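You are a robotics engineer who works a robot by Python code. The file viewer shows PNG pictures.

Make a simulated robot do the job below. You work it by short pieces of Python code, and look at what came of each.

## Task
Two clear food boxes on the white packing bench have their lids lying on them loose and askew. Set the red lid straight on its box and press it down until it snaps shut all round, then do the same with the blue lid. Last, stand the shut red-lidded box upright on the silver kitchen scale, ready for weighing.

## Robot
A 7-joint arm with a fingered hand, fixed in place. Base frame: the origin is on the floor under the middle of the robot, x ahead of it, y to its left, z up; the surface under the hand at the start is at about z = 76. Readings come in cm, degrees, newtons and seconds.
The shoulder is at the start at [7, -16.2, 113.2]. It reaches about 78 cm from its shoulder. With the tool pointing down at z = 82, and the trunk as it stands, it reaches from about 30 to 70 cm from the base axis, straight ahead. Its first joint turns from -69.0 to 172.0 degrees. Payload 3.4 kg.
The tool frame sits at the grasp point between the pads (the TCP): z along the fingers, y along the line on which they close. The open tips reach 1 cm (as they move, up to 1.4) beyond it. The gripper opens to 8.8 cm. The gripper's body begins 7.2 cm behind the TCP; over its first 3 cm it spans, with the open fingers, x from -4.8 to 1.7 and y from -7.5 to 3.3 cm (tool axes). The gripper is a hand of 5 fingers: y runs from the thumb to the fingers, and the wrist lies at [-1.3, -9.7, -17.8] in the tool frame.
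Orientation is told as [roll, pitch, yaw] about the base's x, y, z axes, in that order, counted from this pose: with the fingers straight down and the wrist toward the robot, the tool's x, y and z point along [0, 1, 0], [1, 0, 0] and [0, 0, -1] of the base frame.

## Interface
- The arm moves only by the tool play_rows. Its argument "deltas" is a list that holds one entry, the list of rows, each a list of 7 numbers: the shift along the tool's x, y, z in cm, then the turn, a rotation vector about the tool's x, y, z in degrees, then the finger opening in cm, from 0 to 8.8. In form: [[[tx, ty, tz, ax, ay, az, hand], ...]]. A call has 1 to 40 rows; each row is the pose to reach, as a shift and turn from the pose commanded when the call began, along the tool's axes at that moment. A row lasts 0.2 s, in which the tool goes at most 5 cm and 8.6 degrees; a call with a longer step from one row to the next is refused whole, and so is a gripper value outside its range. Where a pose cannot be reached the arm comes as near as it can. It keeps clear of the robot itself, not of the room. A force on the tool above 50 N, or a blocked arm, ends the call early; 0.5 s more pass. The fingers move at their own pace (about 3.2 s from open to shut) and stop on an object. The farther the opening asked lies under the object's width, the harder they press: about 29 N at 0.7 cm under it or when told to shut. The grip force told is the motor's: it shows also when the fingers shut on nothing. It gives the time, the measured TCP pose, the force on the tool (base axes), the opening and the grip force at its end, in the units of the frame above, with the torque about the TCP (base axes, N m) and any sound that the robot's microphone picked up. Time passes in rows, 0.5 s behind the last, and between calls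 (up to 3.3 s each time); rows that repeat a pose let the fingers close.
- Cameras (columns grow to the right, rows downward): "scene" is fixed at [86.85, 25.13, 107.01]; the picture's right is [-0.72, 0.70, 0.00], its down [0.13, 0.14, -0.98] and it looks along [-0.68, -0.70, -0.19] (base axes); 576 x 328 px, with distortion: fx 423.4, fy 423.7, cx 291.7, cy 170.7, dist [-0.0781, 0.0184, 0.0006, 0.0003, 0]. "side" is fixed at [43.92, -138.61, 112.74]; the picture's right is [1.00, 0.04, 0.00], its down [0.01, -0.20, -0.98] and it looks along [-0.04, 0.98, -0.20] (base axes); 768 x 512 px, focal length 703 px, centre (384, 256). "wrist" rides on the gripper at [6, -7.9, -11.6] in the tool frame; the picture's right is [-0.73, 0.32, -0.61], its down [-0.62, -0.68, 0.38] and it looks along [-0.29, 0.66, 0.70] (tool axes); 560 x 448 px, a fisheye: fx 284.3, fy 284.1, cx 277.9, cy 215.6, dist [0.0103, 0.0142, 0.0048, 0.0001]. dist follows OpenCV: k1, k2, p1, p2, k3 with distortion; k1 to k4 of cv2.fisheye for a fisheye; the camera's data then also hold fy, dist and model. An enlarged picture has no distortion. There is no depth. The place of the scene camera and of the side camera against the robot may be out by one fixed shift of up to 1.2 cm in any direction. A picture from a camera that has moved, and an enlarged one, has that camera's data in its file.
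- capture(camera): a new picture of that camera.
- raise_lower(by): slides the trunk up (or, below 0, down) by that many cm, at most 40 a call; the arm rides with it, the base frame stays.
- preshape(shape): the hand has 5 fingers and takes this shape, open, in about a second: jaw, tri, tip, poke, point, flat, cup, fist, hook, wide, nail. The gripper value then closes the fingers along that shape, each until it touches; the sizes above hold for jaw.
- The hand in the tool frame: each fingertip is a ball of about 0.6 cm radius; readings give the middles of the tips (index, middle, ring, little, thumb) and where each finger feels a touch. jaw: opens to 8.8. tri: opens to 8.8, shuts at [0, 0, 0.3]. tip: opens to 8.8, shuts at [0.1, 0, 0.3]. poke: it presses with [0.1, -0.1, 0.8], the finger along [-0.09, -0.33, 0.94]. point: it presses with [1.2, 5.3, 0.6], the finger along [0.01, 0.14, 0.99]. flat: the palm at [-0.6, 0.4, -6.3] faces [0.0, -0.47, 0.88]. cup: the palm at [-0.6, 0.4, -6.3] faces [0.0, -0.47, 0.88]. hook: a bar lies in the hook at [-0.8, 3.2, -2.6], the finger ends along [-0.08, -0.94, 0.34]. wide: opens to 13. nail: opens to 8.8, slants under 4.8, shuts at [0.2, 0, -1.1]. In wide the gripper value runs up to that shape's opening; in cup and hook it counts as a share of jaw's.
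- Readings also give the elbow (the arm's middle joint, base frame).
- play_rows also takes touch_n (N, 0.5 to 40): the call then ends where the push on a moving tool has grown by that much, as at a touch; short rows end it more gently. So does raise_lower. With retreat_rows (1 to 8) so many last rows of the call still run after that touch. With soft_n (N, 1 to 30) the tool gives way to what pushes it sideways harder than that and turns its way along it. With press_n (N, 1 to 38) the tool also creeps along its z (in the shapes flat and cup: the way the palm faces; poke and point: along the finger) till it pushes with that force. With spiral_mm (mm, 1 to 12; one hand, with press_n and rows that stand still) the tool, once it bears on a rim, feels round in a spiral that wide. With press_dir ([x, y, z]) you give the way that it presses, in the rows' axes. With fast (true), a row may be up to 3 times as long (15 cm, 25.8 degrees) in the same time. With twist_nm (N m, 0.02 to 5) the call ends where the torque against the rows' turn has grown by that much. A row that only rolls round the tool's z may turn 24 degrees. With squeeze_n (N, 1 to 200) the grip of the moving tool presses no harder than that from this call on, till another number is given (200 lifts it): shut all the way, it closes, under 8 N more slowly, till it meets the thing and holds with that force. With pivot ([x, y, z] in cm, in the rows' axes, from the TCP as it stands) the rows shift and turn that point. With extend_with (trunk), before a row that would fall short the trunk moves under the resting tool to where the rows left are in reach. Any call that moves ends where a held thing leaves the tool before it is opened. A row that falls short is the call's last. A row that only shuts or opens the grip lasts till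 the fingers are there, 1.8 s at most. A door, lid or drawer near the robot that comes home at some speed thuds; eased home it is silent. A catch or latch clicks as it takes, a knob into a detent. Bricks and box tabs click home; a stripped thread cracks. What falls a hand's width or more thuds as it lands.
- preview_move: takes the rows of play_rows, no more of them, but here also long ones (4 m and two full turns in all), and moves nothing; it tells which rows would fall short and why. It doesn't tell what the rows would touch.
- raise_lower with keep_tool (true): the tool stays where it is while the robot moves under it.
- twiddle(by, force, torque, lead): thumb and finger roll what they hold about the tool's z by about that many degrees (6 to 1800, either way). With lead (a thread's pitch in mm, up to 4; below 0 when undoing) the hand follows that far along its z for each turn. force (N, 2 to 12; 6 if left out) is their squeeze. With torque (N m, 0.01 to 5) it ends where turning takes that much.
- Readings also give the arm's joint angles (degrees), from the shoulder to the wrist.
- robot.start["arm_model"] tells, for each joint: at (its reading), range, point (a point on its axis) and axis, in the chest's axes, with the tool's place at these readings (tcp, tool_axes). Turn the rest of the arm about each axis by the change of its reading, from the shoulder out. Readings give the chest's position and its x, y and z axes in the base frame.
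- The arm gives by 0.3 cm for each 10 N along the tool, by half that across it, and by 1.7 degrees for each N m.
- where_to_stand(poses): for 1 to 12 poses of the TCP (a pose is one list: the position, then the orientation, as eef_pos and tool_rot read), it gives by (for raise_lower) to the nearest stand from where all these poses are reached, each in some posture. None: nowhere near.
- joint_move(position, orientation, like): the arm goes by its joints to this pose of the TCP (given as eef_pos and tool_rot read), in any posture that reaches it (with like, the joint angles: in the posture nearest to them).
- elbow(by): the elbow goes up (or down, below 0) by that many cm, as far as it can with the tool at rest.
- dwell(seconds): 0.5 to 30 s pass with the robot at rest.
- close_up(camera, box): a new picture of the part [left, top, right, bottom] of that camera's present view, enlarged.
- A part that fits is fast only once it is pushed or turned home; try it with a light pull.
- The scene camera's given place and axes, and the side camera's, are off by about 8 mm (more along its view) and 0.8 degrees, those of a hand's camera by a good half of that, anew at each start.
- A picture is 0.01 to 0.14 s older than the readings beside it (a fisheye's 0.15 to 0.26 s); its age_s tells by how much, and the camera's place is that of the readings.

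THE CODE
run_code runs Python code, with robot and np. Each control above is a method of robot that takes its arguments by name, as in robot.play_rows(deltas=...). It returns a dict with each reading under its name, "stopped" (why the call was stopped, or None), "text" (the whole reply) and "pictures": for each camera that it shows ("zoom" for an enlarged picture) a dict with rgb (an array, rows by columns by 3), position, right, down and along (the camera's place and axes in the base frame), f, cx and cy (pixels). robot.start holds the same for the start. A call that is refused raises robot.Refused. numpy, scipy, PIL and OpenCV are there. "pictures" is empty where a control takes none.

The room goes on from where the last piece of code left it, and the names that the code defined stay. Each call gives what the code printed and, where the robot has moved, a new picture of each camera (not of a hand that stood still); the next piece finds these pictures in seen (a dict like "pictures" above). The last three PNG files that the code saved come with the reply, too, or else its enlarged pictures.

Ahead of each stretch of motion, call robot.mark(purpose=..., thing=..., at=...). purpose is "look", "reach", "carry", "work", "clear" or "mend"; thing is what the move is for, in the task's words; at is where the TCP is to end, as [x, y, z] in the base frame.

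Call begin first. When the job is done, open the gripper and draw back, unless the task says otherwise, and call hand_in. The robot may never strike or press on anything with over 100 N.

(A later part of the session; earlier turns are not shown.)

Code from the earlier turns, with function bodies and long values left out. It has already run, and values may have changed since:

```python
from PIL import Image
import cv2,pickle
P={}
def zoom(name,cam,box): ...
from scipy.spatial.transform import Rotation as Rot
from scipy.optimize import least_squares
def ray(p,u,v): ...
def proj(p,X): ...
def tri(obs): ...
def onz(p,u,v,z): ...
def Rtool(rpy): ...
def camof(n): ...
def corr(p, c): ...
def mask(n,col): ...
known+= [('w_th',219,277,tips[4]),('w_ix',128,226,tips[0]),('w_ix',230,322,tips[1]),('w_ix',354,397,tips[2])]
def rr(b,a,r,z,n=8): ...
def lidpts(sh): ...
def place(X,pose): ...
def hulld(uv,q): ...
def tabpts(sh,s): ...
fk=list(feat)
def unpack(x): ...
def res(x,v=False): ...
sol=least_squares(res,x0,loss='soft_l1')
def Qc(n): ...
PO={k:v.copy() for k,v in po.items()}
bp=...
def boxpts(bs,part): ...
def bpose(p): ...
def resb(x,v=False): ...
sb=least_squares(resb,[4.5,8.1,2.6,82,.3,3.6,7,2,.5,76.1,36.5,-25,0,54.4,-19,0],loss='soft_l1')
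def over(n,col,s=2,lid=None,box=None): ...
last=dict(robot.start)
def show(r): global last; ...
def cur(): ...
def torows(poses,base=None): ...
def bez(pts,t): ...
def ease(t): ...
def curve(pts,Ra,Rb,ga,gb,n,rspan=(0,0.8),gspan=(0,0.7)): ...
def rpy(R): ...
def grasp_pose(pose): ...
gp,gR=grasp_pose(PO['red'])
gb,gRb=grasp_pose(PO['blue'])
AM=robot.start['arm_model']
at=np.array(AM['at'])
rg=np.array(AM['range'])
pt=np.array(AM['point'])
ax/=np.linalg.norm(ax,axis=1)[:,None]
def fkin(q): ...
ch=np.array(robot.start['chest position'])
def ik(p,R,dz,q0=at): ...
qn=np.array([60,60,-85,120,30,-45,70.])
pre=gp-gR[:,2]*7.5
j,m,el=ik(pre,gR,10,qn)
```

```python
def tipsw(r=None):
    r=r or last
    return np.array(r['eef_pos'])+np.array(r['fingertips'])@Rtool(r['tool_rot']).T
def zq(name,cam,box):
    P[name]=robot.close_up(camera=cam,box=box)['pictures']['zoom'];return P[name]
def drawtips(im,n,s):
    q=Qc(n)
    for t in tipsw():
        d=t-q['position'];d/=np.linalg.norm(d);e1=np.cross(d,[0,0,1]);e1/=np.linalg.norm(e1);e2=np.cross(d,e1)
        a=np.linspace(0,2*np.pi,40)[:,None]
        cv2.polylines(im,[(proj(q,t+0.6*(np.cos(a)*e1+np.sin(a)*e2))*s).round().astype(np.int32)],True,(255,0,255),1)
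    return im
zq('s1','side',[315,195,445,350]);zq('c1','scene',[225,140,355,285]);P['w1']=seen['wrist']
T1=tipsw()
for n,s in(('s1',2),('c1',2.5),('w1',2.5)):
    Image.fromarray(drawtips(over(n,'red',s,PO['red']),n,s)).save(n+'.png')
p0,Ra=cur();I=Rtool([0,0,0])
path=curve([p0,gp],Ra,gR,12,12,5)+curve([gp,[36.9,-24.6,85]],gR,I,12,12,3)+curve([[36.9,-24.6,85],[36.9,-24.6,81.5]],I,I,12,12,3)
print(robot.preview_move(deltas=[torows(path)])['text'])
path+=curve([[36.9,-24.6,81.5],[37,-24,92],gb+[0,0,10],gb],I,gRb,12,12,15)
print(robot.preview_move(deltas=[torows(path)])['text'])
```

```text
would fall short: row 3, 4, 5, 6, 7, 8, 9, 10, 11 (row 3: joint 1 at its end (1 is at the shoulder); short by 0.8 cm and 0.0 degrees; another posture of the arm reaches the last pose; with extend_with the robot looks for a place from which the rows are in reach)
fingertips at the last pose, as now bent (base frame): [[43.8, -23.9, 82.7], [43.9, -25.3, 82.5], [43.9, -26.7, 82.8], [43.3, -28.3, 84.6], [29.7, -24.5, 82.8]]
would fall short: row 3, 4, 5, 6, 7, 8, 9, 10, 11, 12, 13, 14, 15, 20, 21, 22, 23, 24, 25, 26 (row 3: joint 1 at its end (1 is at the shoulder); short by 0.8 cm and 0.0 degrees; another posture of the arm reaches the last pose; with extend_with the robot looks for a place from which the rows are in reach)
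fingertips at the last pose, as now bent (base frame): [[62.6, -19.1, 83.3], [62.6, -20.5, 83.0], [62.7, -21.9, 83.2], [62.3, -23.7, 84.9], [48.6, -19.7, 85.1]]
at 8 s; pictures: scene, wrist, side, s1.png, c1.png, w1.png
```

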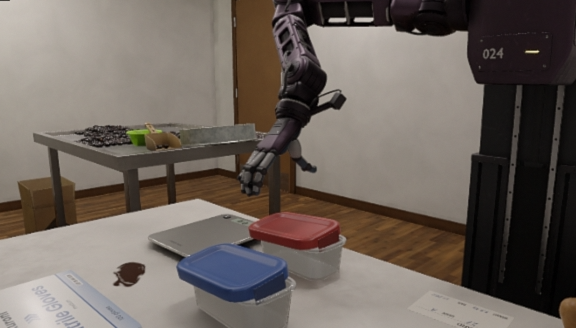

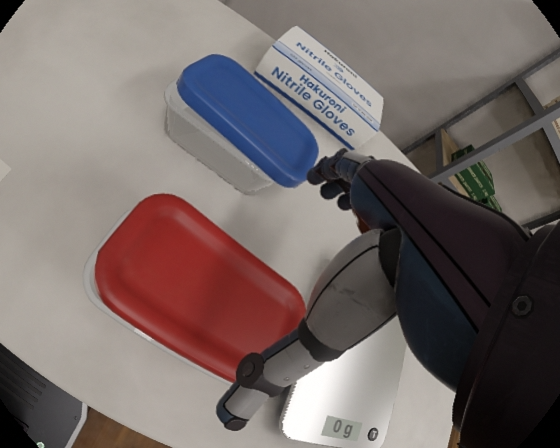

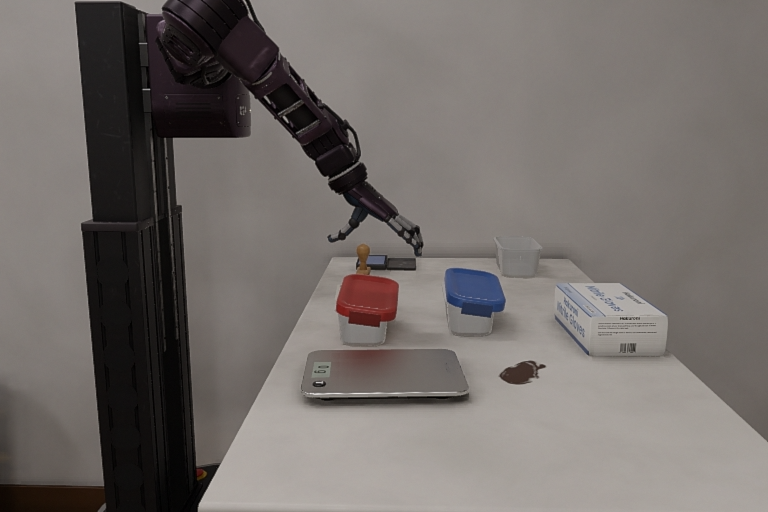

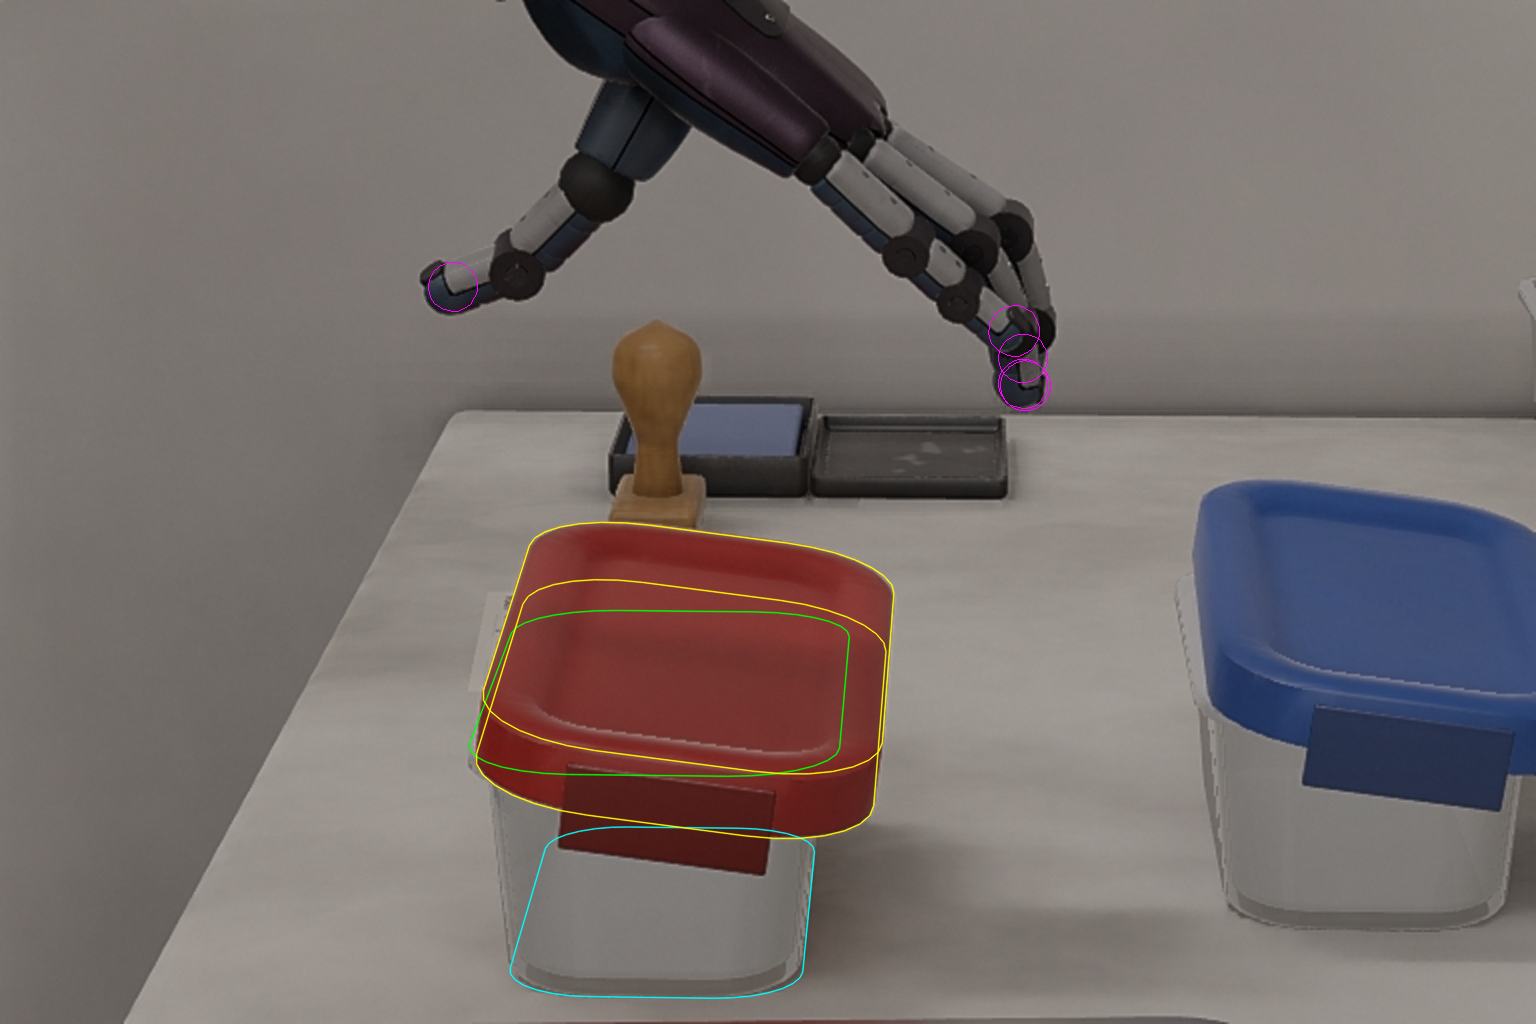

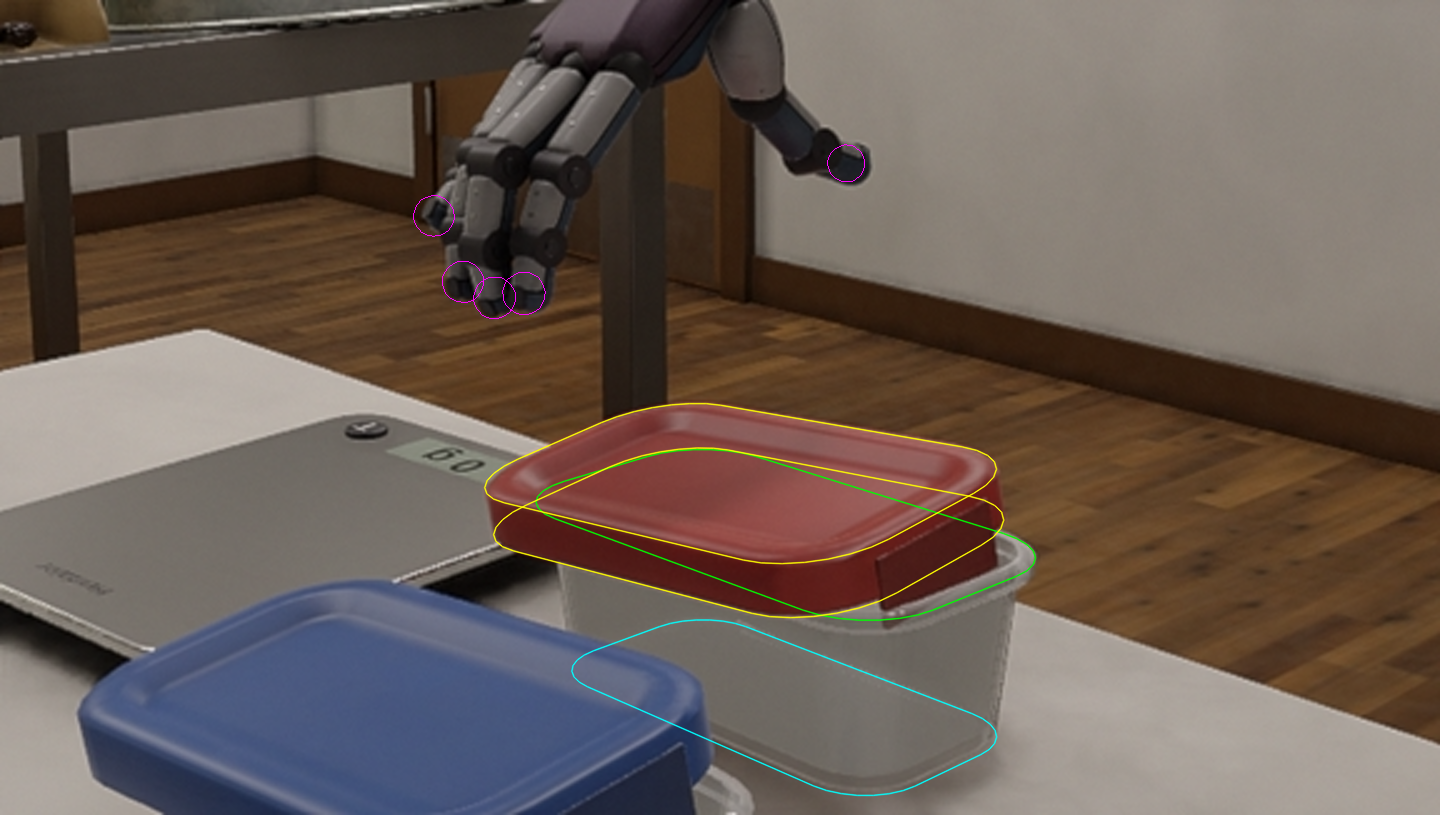

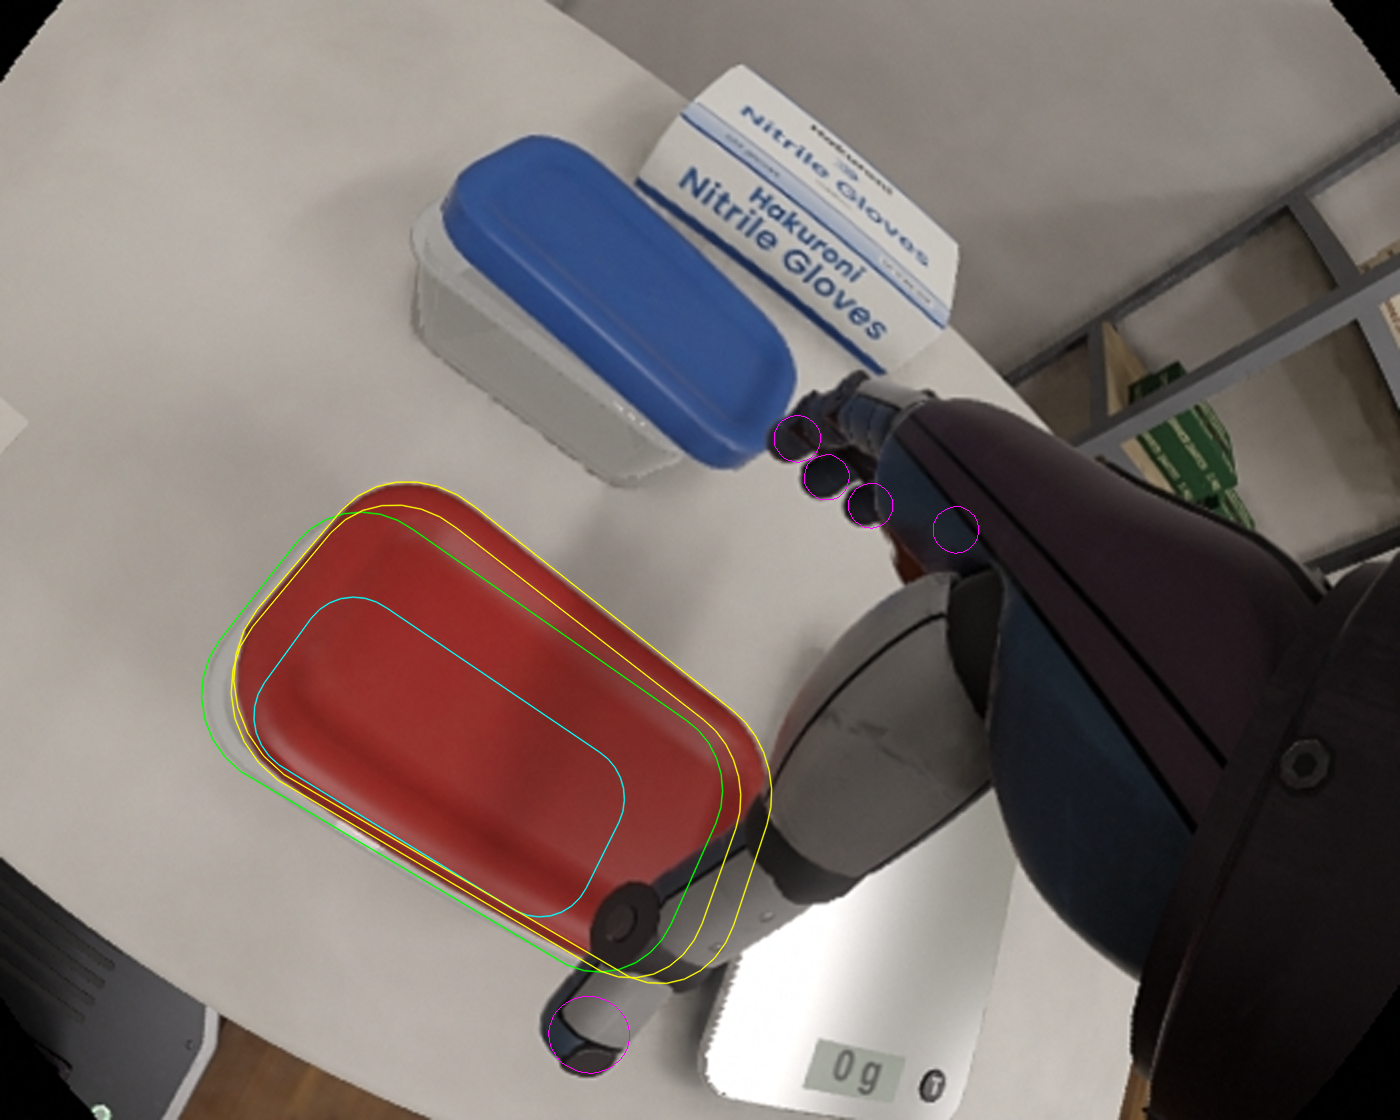

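```python
print(j,m)
def ik(p,R,dz,q0):
    q=np.array(q0,float)
    def f(q):
        a,B,_=fkin(q);m=np.minimum(q-rg[:,0],rg[:,1]-q)
        return np.r_[(a+ch+[0,0,dz]-p)*10,Rot.from_matrix(B@R.T).as_rotvec(degrees=True)*5,np.exp(-m/15),(q-q0)*0.002]
    lo=np.maximum(rg[:,0],q-60);hi=np.minimum(rg[:,1],q+60)
    s=least_squares(f,np.clip(q,lo+.01,hi-.01),bounds=(lo,hi));q=s.x
    return q,(np.minimum(q-rg[:,0],rg[:,1]-q).min().round(1),np.abs(s.fun[:3]/10).max().round(2)),fkin(q)[2]+ch+[0,0,dz]
qc=np.array(last['joint angles'])
for h in (7.5,5):
    jn,m,el=ik(gp-gR[:,2]*h,gR,10,qn);print(jn,m,el)
    for t in np.linspace(0,1,9):
        a,B,e=fkin(qc+(jn-qc)*t);a=a+ch+[0,0,10]
        print(a,rpy(B),(a+np.array(last['fingertips'])@B.T)[:,2].min().round(1))
for dz in (2,0,-3,-6):
    print(dz)
    for q in [[*gp,*rpy(gR)],[*gb,*rpy(gRb)],[36.9,-24.9,81.5,0,0,0],[36.9,-24.9,85,0,0,0],[36.9,-19,84,0,0,25],[54.8,-19,81.5,0,0,0],[54.8,-13,82,0,0,25],[43,-46.5,84,0,0,5]]:
        jj,m,el=ik(np.array(q[:3]),Rtool(q[3:]),dz,qc);print(np.array(q).round(0),jj.round(0),m,el.round(0))
```

```text
[ 66.3   80.35 -97.6  126.6   40.01 -47.93  67.63] 17.39530499320587
[ 63.    80.41 -93.97 126.6   40.23 -48.34  66.97] (np.float64(17.4), np.float64(0.0)) [ 13.95 -46.2  119.55]
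[ 38.54 -26.47  90.54] [5.22 7.   0.21] 90.6
[ 38.09 -30.8   91.68] [ 1.72  5.95 -4.6 ] 92.0
[ 37.2  -33.64  92.19] [ 0.45  5.34 -8.78] 92.6
[ 36.35 -34.88  92.03] [  0.93   5.32 -11.66] 92.4
[ 35.88 -34.6   91.41] [  2.52   5.79 -12.75] 91.7
[ 35.98 -33.11  90.66] [  4.49   6.45 -11.84] 90.8
[ 36.59 -30.86  90.13] [ 6.08  6.96 -9.04] 90.2
[ 37.51 -28.44  90.01] [ 6.56  7.13 -4.78] 90.1
[ 38.57 -26.43  90.36] [5.34 7.03 0.26] 90.5
[ 58.03  78.42 -93.5  124.45  34.78 -46.34  70.27] (np.float64(19.5), np.float64(0.0)) [ 14.49 -45.91 118.43]
[ 38.54 -26.47  90.54] [5.22 7.   0.21] 90.6
[ 37.97 -30.93  91.38] [ 1.81  5.98 -4.79] 91.7
[ 36.98 -33.85  91.58] [ 0.6   5.41 -9.07] 92.0
[ 36.02 -35.11  91.09] [  1.1    5.44 -12.01] 91.5
[ 35.49 -34.8   90.14] [  2.68   5.95 -13.13] 90.4
[ 35.55 -33.22  89.07] [  4.63   6.63 -12.2 ] 89.2
[ 36.15 -30.87  88.22] [ 6.19  7.14 -9.35] 88.3
[ 37.12 -28.32  87.8 ] [ 6.64  7.25 -4.98] 87.8
[ 38.27 -26.2   87.89] [5.34 7.03 0.26] 88.0
2
[ 38. -26.  83.   5.   7.   0.] [-55. 122.   6. 130.  15. -34. 114.] (np.float64(11.3), np.float64(0.0)) [ 22. -42. 123.]
[ 56. -20.  83.   5.   7.   0.] [-66. 147.  22.  97.  54. -17.  96.] (np.float64(0.0), np.float64(1.84)) [ 32. -32. 124.]
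[ 37. -25.  82.   0.   0.   0.] [-63. 129.   5. 135.  -4. -51. 131.] (np.float64(2.5), np.float64(0.0)) [ 26. -40. 122.]
[ 37. -25.  85.   0.   0.   0.] [-54. 122.   6. 139.   7. -49. 117.] (np.float64(5.2), np.float64(0.0)) [ 22. -42. 123.]
[ 37. -19.  84.   0.   0.  25.] [-60. 131.  10. 137.  -5. -38. 114.] (np.float64(6.0), np.float64(0.0)) [ 26. -39. 123.]
[ 55. -19.  82.   0.   0.   0.] [-66. 147.  21. 105.  27. -28. 120.] (np.float64(0.0), np.float64(2.93)) [ 32. -32. 124.]
[ 55. -13.  82.   0.   0.  25.] [-66. 147.  25. 105.  21. -16. 105.] (np.float64(0.0), np.float64(3.7)) [ 32. -32. 124.]
[ 43. -46.  84.   0.   0.   5.] [-43. 112.  -9.  92.   8.   5. 100.] (np.float64(23.2), np.float64(0.0)) [ 17. -45. 122.]
0
[ 38. -26.  83.   5.   7.   0.] [-49. 118.   7. 132.  25. -35. 103.] (np.float64(12.3), np.float64(0.0)) [ 20. -43. 121.]
[ 56. -20.  83.   5.   7.   0.] [-66. 147.  24.  96.  63. -19.  87.] (np.float64(0.0), np.float64(0.69)) [ 32. -32. 122.]
[ 37. -25.  82.   0.   0.   0.] [-58. 125.   6. 137.   2. -50. 124.] (np.float64(6.9), np.float64(0.0)) [ 24. -41. 120.]
[ 37. -25.  85.   0.   0.   0.] [-48. 118.   6. 141.  15. -49. 108.] (np.float64(3.2), np.float64(0.0)) [ 20. -43. 121.]
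[ 37. -19.  84.   0.   0.  25.] [-55. 127.  11. 139.   4. -37. 105.] (np.float64(5.3), np.float64(0.0)) [ 24. -41. 122.]
[ 55. -19.  82.   0.   0.   0.] [-66. 147.  23. 105.  32. -29. 115.] (np.float64(0.0), np.float64(1.61)) [ 32. -32. 122.]
[ 55. -13.  82.   0.   0.  25.] [-66. 147.  27. 104.  30. -17.  96.] (np.float64(0.0), np.float64(2.44)) [ 32. -32. 122.]
[ 43. -46.  84.   0.   0.   5.] [-37. 114. -15.  93.   9.   6. 101.] (np.float64(29.2), np.float64(0.0)) [ 16. -45. 121.]
-3
[ 38. -26.  83.   5.   7.   0.] [-40. 113.   7. 134.  39. -38.  88.] (np.float64(9.8), np.float64(0.0)) [ 17. -44. 118.]
[ 56. -20.  83.   5.   7.   0.] [-65. 144.  30.  96.  73. -25.  74.] (np.float64(0.8), np.float64(0.0)) [ 31. -33. 119.]
[ 37. -25.  82.   0.   0.   0.] [-49. 119.   6. 140.  13. -49. 111.] (np.float64(3.6), np.float64(0.0)) [ 20. -43. 118.]
[ 37. -25.  85.   0.   0.   0.] [-38. 113.   5. 143.  26. -50.  97.] (np.float64(0.7), np.float64(0.0)) [ 17. -44. 118.]
[ 37. -19.  84.   0.   0.  25.] [-48. 122.  12. 141.  18. -36.  91.] (np.float64(2.6), np.float64(0.0)) [ 21. -42. 120.]
[ 55. -19.  82.   0.   0.   0.] [-66. 146.  28. 104.  41. -32. 105.] (np.float64(0.0), np.float64(0.0)) [ 32. -32. 119.]
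[ 55. -13.  82.   0.   0.  25.] [-66. 147.  31. 103.  45. -18.  82.] (np.float64(0.0), np.float64(0.78)) [ 32. -32. 119.]
[ 43. -46.  84.   0.   0.   5.] [-30. 118. -20.  95.   5.   8. 107.] (np.float64(29.1), np.float64(0.0)) [ 16. -44. 121.]
-6
[ 38. -26.  83.   5.   7.   0.] [-31. 110.   6. 136.  50. -42.  77.] (np.float64(8.0), np.float64(0.0)) [ 15. -45. 115.]
[ 56. -20.  83.   5.   7.   0.] [-62. 141.  33.  97.  79. -29.  68.] (np.float64(4.1), np.float64(0.0)) [ 30. -34. 117.]
[ 37. -25.  82.   0.   0.   0.] [-39. 114.   6. 143.  24. -50.  99.] (np.float64(1.0), np.float64(0.0)) [ 17. -44. 115.]
[ 37. -25.  85.   0.   0.   0.] [-27. 126.  -4. 144.  25. -41. 108.] (np.float64(0.0), np.float64(0.31)) [ 18. -41. 122.]
[ 37. -19.  84.   0.   0.  25.] [-40. 117.  14. 143.  34. -37.  77.] (np.float64(0.7), np.float64(0.0)) [ 19. -43. 117.]
[ 55. -19.  82.   0.   0.   0.] [-63. 142.  32. 106.  49. -35.  95.] (np.float64(2.8), np.float64(0.0)) [ 31. -34. 117.]
[ 55. -13.  82.   0.   0.  25.] [-65. 145.  36. 102.  59. -22.  67.] (np.float64(0.8), np.float64(0.0)) [ 32. -32. 116.]
[ 43. -46.  84.   0.   0.   5.] [-66.  86.  53. 108.  64. -43.  27.] (np.float64(0.0), np.float64(2.86)) [  8. -47. 106.]
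at 8 s; pictures: none, as the robot has not moved
```

```python
robot.mark(purpose='reach',thing='red lid',at=gp.round(1).tolist())
CMD=(pre.copy(),gR.copy())
def play(path,base=None,**kw):
    global CMD
    r=show(robot.play_rows(deltas=[torows(path,base if base is not None else CMD)],**kw))
    CMD=(np.array(path[-1][0],float),path[-1][1]) if not r['stopped'] and 'press_n' not in kw else cur()
    return r
top=np.array([gp[0],gp[1],pre[2]])
play(curve([pre,top],gR,gR,13,11.5,3))
dzm=gp[2]-last['eef_pos'][2]
show(robot.raise_lower(by=float(dzm)))
CMD=cur()
def look(col,lid=None,sb=None,cb=None,tag='a'):
    sb=sb or {'red':[318,250,425,350],'blue':[420,242,527,342]}[col]
    cb=cb or {'red':[240,195,355,285],'blue':[168,225,305,328]}[col]
    zq('s'+tag,'side',sb);zq('c'+tag,'scene',cb);P['w'+tag]=robot.capture(camera='wrist')['pictures']['wrist']
    for n,s in(('s'+tag,1.6),('c'+tag,2.2),('w'+tag,2)):
        Image.fromarray(drawtips(over(n,col,s,lid),n,s)).save(n+'.png')
look('red',PO['red'])
```

```text
time: 8.8
eef_pos: [37.89, -25.8, 90.33]
tool_rot: [5.6, 7.1, 0.3]
ft_force: [-0.6, 0.4, 0.4]
wrist_torque: [-0.01, 0.01, -0.02]
opening: 11.55
grasp_force: 0.1
shape: wide
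fingertips: [[0.49, 6.03, -0.5], [-0.92, 6.19, -0.38], [-2.31, 6.35, -0.8], [-3.74, 6.07, -2.65], [-0.09, -6.04, -0.45]]
joint angles: [-62.7, 110.6, 20.9, 129.0, 27.2, -38.9, 92.8]
elbow: [19.12, -44.49, 126.22]
joints allow a turn about the tool's z of: [70.0, -90.0]
trunk travel left (down, up): [-71.8, 22.2]
chest position: [0.14, -0.21, 123.1]
chest axes: [[1.0, 0.0, -0.0004], [0.0, 1.0, 0.0021], [0.0004, -0.0021, 1.0]]
time: 10.3
eef_pos: [37.68, -25.78, 83.03]
tool_rot: [5.5, 7.1, 0.3]
ft_force: [-0.7, -0.6, -0.8]
wrist_torque: [0.01, -0.03, 0.0]
opening: 11.62
grasp_force: 0.0
shape: wide
fingertips: [[0.49, 6.33, -0.56], [-0.88, 6.35, -0.48], [-2.31, 6.35, -0.8], [-3.74, 6.07, -2.65], [-0.1, -6.48, -0.68]]
joint angles: [-62.7, 110.3, 21.2, 129.2, 27.4, -39.2, 92.4]
elbow: [18.46, -44.94, 118.8]
trunk travel left (down, up): [-64.5, 29.5]
chest position: [0.01, -0.17, 115.91]
chest axes: [[1.0, 0.0, -0.0002], [0.0, 1.0, 0.0021], [0.0002, -0.0021, 1.0]]
at 10 s; pictures: scene, wrist, side, sa.png, ca.png, wa.png
```

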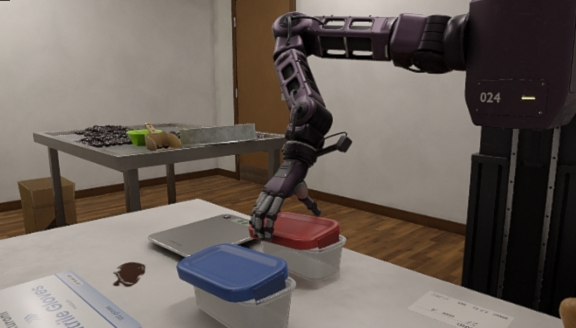

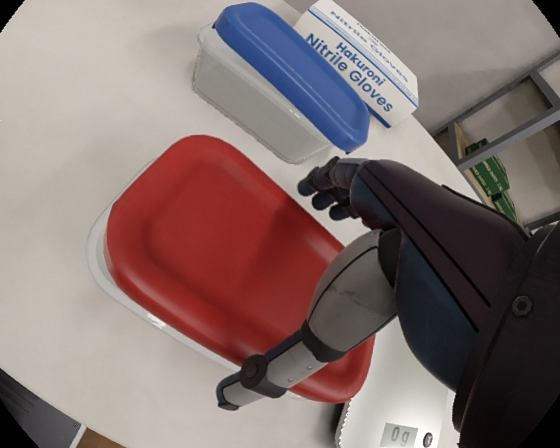

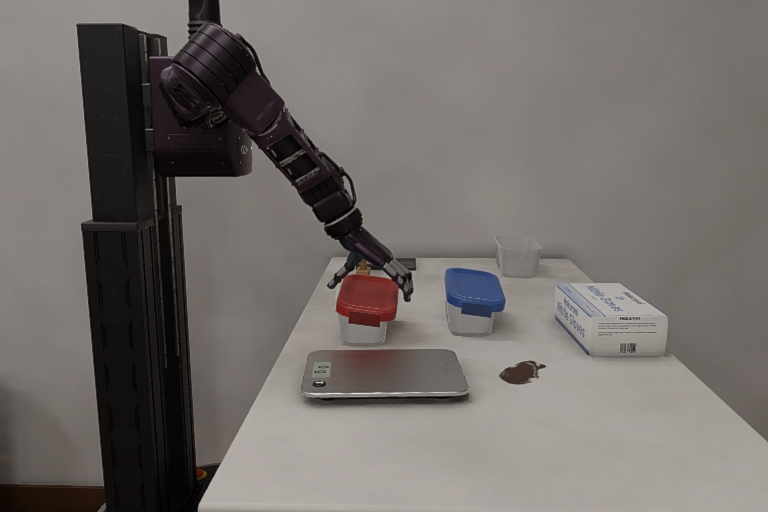

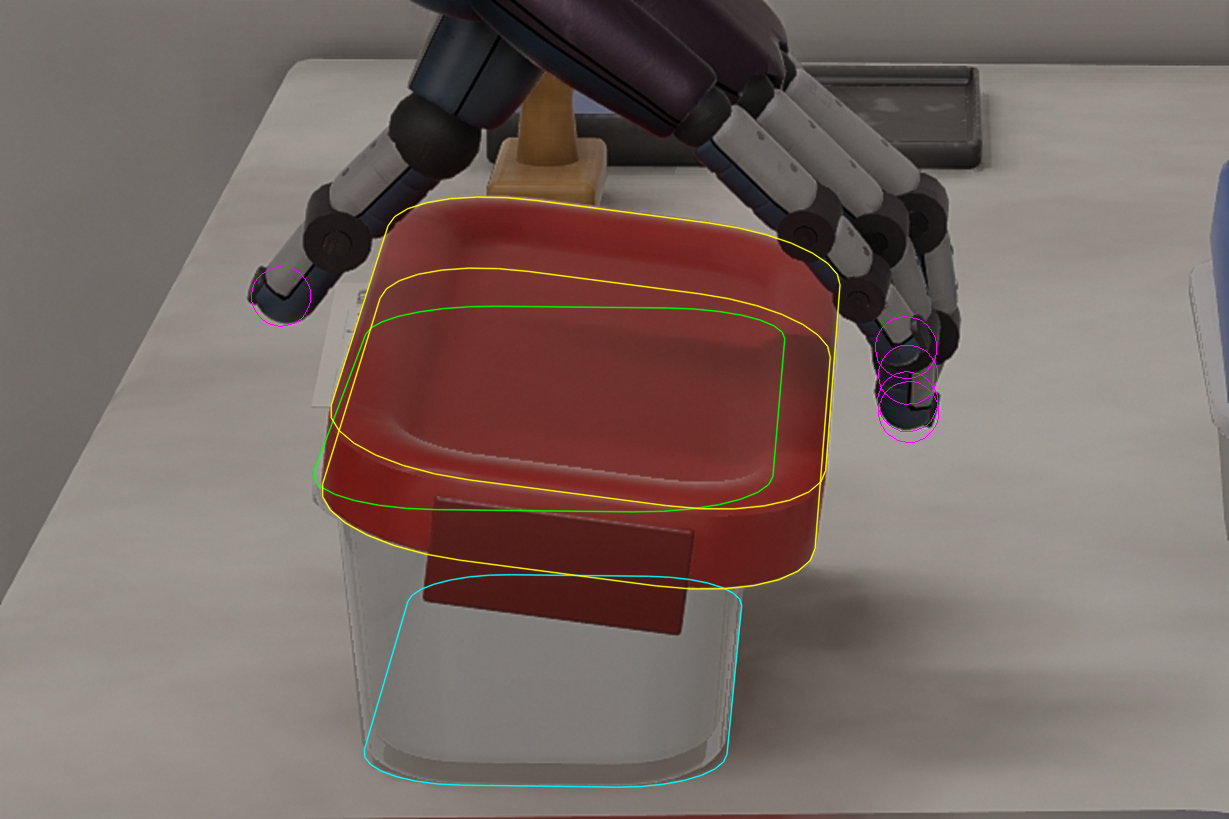

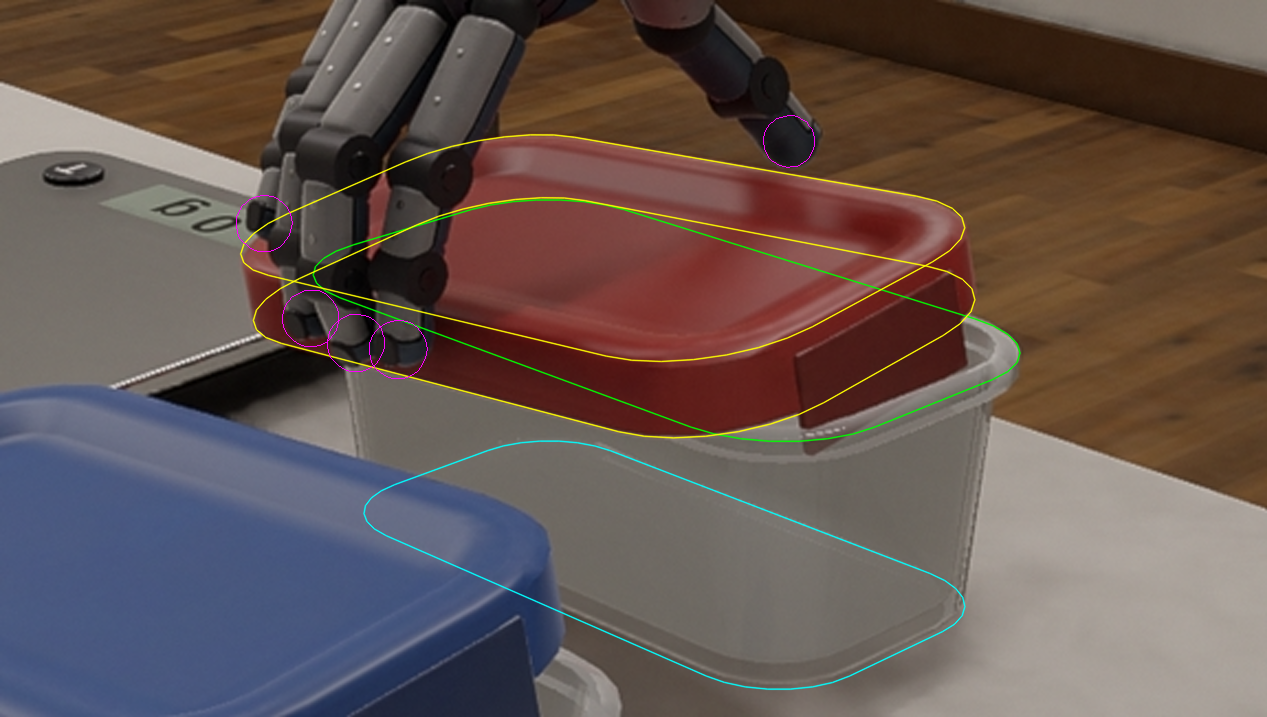

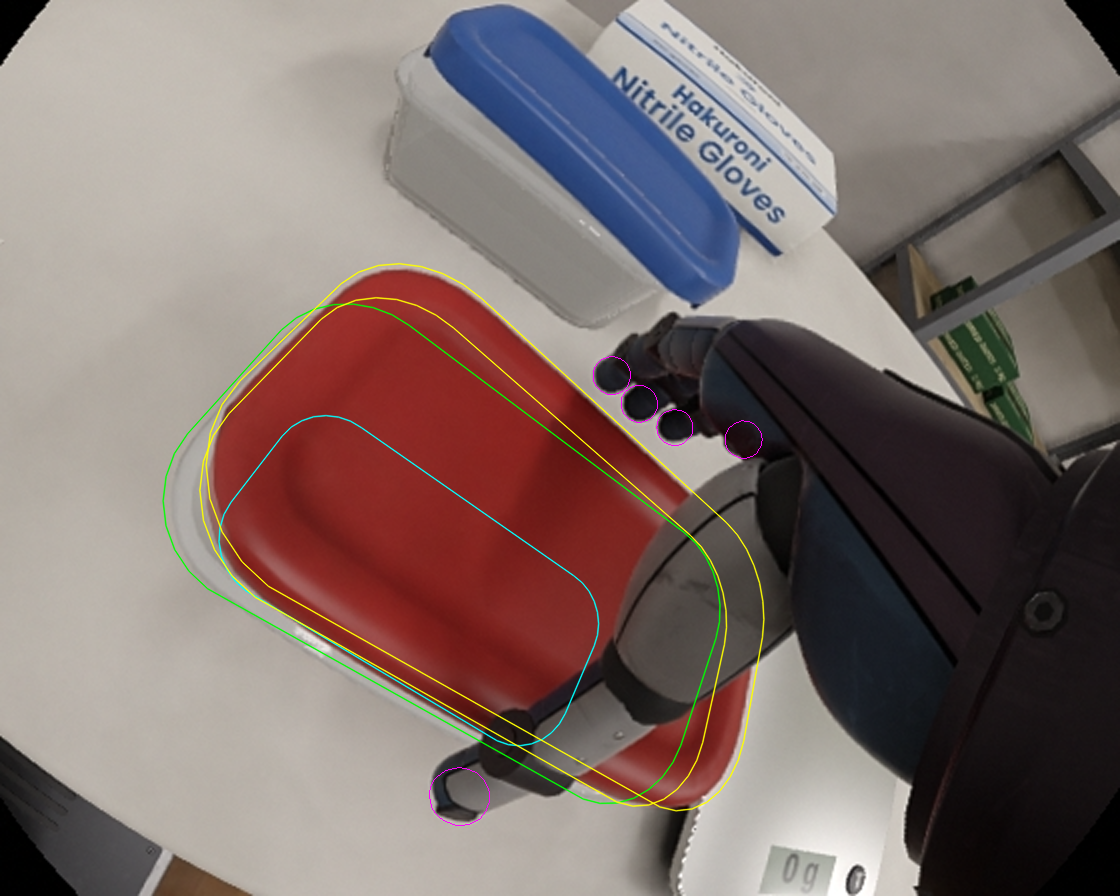

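```python
def contour(n,col,step=12,dark=None):
    c=mask(n,col);im=P[n]['rgb'].astype(float)
    g=im.mean(2);ce=c.mean(0);keep=[]
    N=len(c)
    for i in range(0,N,step):
        t=(c[(i+4)%N]-c[i-4]).astype(float);nn=np.array([-t[1],t[0]])/max(np.linalg.norm(t),1e-6)
        if nn@(c[i]-ce)<0: nn=-nn
        keep.append(c[i])
    return np.array(keep,float)
handpoly=np.array([(205,400),(232,350),(290,315),(300,270),(335,230),(560,150),(560,448),(400,448),(400,320),(345,375),(300,405),(230,440)],np.float32)
def wcont(n,col,step=6):
    c=contour(n,col,step)
    return np.array([q for q in c if cv2.pointPolygonTest(handpoly,tuple(q),True)<0])
P['wA']=P['wa'];P['sA']=P['sa'];P['cA']=P['ca'];TA=tipsw()
extra=[('w1','red',wcont('w1','red')),('wA','red',wcont('wA','red'))]
c=wcont('w1','blue');extra.append(('w1','blue',c[c[:,0]<300]))
c=wcont('wA','blue');extra.append(('wA','blue',c[(c[:,1]<145)&(c[:,0]>220)]))
known+=[('s1',451/2,289/2,T1[4]),('c1',849/2.5,165/2.5,T1[4]),('sA',283/1.6,294/1.6,TA[4]),('cA',790/2.2,141/2.2,TA[4]),('sA',907/1.6,400/1.6,TA[2])]
def res2(x,v=False):
    r=[res(x,v)];c_,F_,sh_,po_=unpack(x)
    for n,col,c in extra:
        e=hulld(proj(corr(P[n],c_['wrist']),place(lidpts_d(sh_),po_[col])),c+0.5)+0.4;r.append(e/1.5)
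        if v:print(n,col,e.std().round(2),e.mean().round(2))
    return np.concatenate(r)
def dens(X,n=8):
    # add points along straight edges (for the fisheye)
    out=[X]
    for k in range(4):
        a=X[k*n+n-1];b=X[(k*n+n)%(4*n)];out.append(a+(b-a)*np.linspace(0,1,9)[1:-1,None])
    return np.vstack(out)
def lidpts_d(sh):
    X=lidpts(sh);return np.vstack([dens(X[i*32:i*32+32]) for i in range(5)])
sol=least_squares(res2,sol.x,loss='soft_l1',max_nfev=40)
res2(sol.x,True);cc,F,sh,po=unpack(sol.x);print(cc,dict(zip(fk,F)),sh,po,sep='\n')
SH=sh.copy();PO={k:v.copy() for k,v in po.items()}
bp['c_blue']['body']=[(133,175),(482,205),(468,305)]
sb=least_squares(resb,sb.x,loss='soft_l1');print(sb.x);BS=sb.x[:10];BP={'red':sb.x[10:13],'blue':sb.x[13:16]}
```

```text
A s_scale [-0.4 -0.2]
A w_scale [ 0.3 -0.7]
B s_scale [-0.1 -0.4]
B w_scale [ 0.4 -0.1]
C s_scale [-0.  -0.1]
C w_scale [-0.   0.2]
C c_scale [-0.2  0.4]
D s_scale [0.2 0.1]
D w_scale [0.5 0.2]
D c_scale [0.8 0.2]
T s_scale [-0.3  0.2]
T w_scale [-0.9 -1. ]
T c_scale [-0.5 -1.1]
H s_scale2 [0.6 0.3]
H c_scale [0.4 0.3]
H w_scale [-0.2  0.8]
sp s_glove [ 0.6 -0.5]
sp c_glove [1.  0.7]
sp w_glove [0.7 1.1]
g1 s_glove [-0.2  0.3]
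g1 c_glove [-0.4 -0.4]
g1 w_glove [-0.4 -0.3]
g2 s_glove [-1.4  0.1]
g2 c_glove [-1.1 -0.1]
g2 w_glove [-0.7 -0.1]
s_hand [-2. -4.]
s_hand [0.2 7.8]
s_hand [ 0.4 -0.2]
c_hand [-0.3 -2. ]
c_hand [-4.5  0. ]
w_th [ 6.6 -1. ]
w_ix [ 0.7 -0.1]
w_ix [-5.7 -3.3]
w_ix [-1.9  3.2]
s1 [-0.3 -3.9]
c1 [-0.4 -2.4]
sA [-3.4 -3.4]
cA [ 1.9 -2.6]
sA [-1.7  3. ]
s_red 0.58 -0.12
c_red 0.79 -0.23
w_red 0.66 0.39
s_blue 0.59 0.1
c_blue 0.81 0.4
w_blue 0.47 0.31
s_red [[0.0, -1.4], [0.2, 0.3], [-0.0, 0.5], [-0.1, -0.0]]
s_blue [[0.1, -0.3], [0.9, -1.3], [-0.4, -0.2], [-0.1, -0.2]]
c_red [[-1.7, 1.2], [-0.1, 3.4], [2.8, 0.8], [-0.7, -0.4]]
c_blue [[0.1, -0.3], [0.3, 2.3], [2.3, 0.2], [-0.4, -1.3]]
w1 red 0.58 -0.38
wA red 1.04 -0.39
w1 blue 2.87 1.41
wA blue 3.85 0.94
{'side': array([ 0.13, -0.26, -0.5 , -0.18,  0.55, -0.13]), 'scene': array([-0.55, -0.01, -0.25, -0.09,  0.03,  0.58]), 'wrist': array([-0.2 , -0.23,  0.58, -0.51,  0.45, -0.45])}
{'A': array([ 31.01, -44.73,  77.96]), 'B': array([ 33.39, -44.5 ,  77.96]), 'C': array([ 33.8 , -50.43,  77.97]), 'D': array([ 31.45, -50.64,  77.97]), 'T': array([ 32.84, -52.99,  78.25]), 'H': array([ 49.79, -46.31,  77.97]), 'sp': array([ 64.12, -40.32,  76.28]), 'g1': array([ 74.07, -35.79,  82.68]), 'g2': array([ 73.04, -14.79,  82.58])}
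[ 4.82  8.46  3.    1.66  0.23  2.46  8.39  1.2  -0.93]
{'red': array([ 37.63, -26.09,  81.9 ,   4.97,   7.08,   0.02]), 'blue': array([ 55.54, -20.14,  81.95,   5.03,   6.9 ,  -0.13])}
[  4.5    8.08   2.61  81.89   0.32   3.6    7.19   2.14   0.59  76.16  37.01 -25.03   0.03  54.88 -19.11  -0.12]
at 10 s; pictures: none, as the robot has not moved
```

```python
def grasp_pose(pose):
    return place(np.array([[0,0.35,0.8]]),pose)[0],Rtool(pose[3:])
gp,gR=grasp_pose(PO['red']);print(gp)
robot.mark(purpose='reach',thing='red lid',at=gp.round(1).tolist())
play([(gp,gR,10.8),(gp,gR,8.6)],squeeze_n=9)
look('red',PO['red'])
```

```text
[ 37.73 -25.81  82.72]
time: 11.8
eef_pos: [37.73, -25.78, 82.72]
tool_rot: [4.9, 6.8, 0.2]
ft_force: [-0.9, 0.1, 2.1]
wrist_torque: [0.0, -0.07, 0.02]
opening: 9.51
grasp_force: 8.9
shape: wide
fingertips: [[0.48, 5.64, -0.05], [-0.95, 5.29, 0.21], [-2.33, 5.33, -0.02], [-3.51, 4.6, -1.53], [0.08, -5.28, -0.11]]
touch: [[0.62, 4.9, -0.83], [-0.86, 4.86, 0.1], [-2.33, 4.89, -0.39], -, [0.1, -4.83, -0.75]]
joint angles: [-63.0, 112.0, 20.1, 129.1, 25.1, -39.4, 95.5]
elbow: [19.26, -44.52, 118.77]
joints allow a turn about the tool's z of: [60.0, -90.0]
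trunk travel left (down, up): [-64.5, 29.5]
chest position: [-0.0, -0.17, 115.92]
chest axes: [[1.0, 0.0, -0.0001], [0.0, 1.0, 0.0021], [0.0001, -0.0021, 1.0]]
at 12 s; pictures: scene, wrist, side, sa.png, ca.png, wa.png
```

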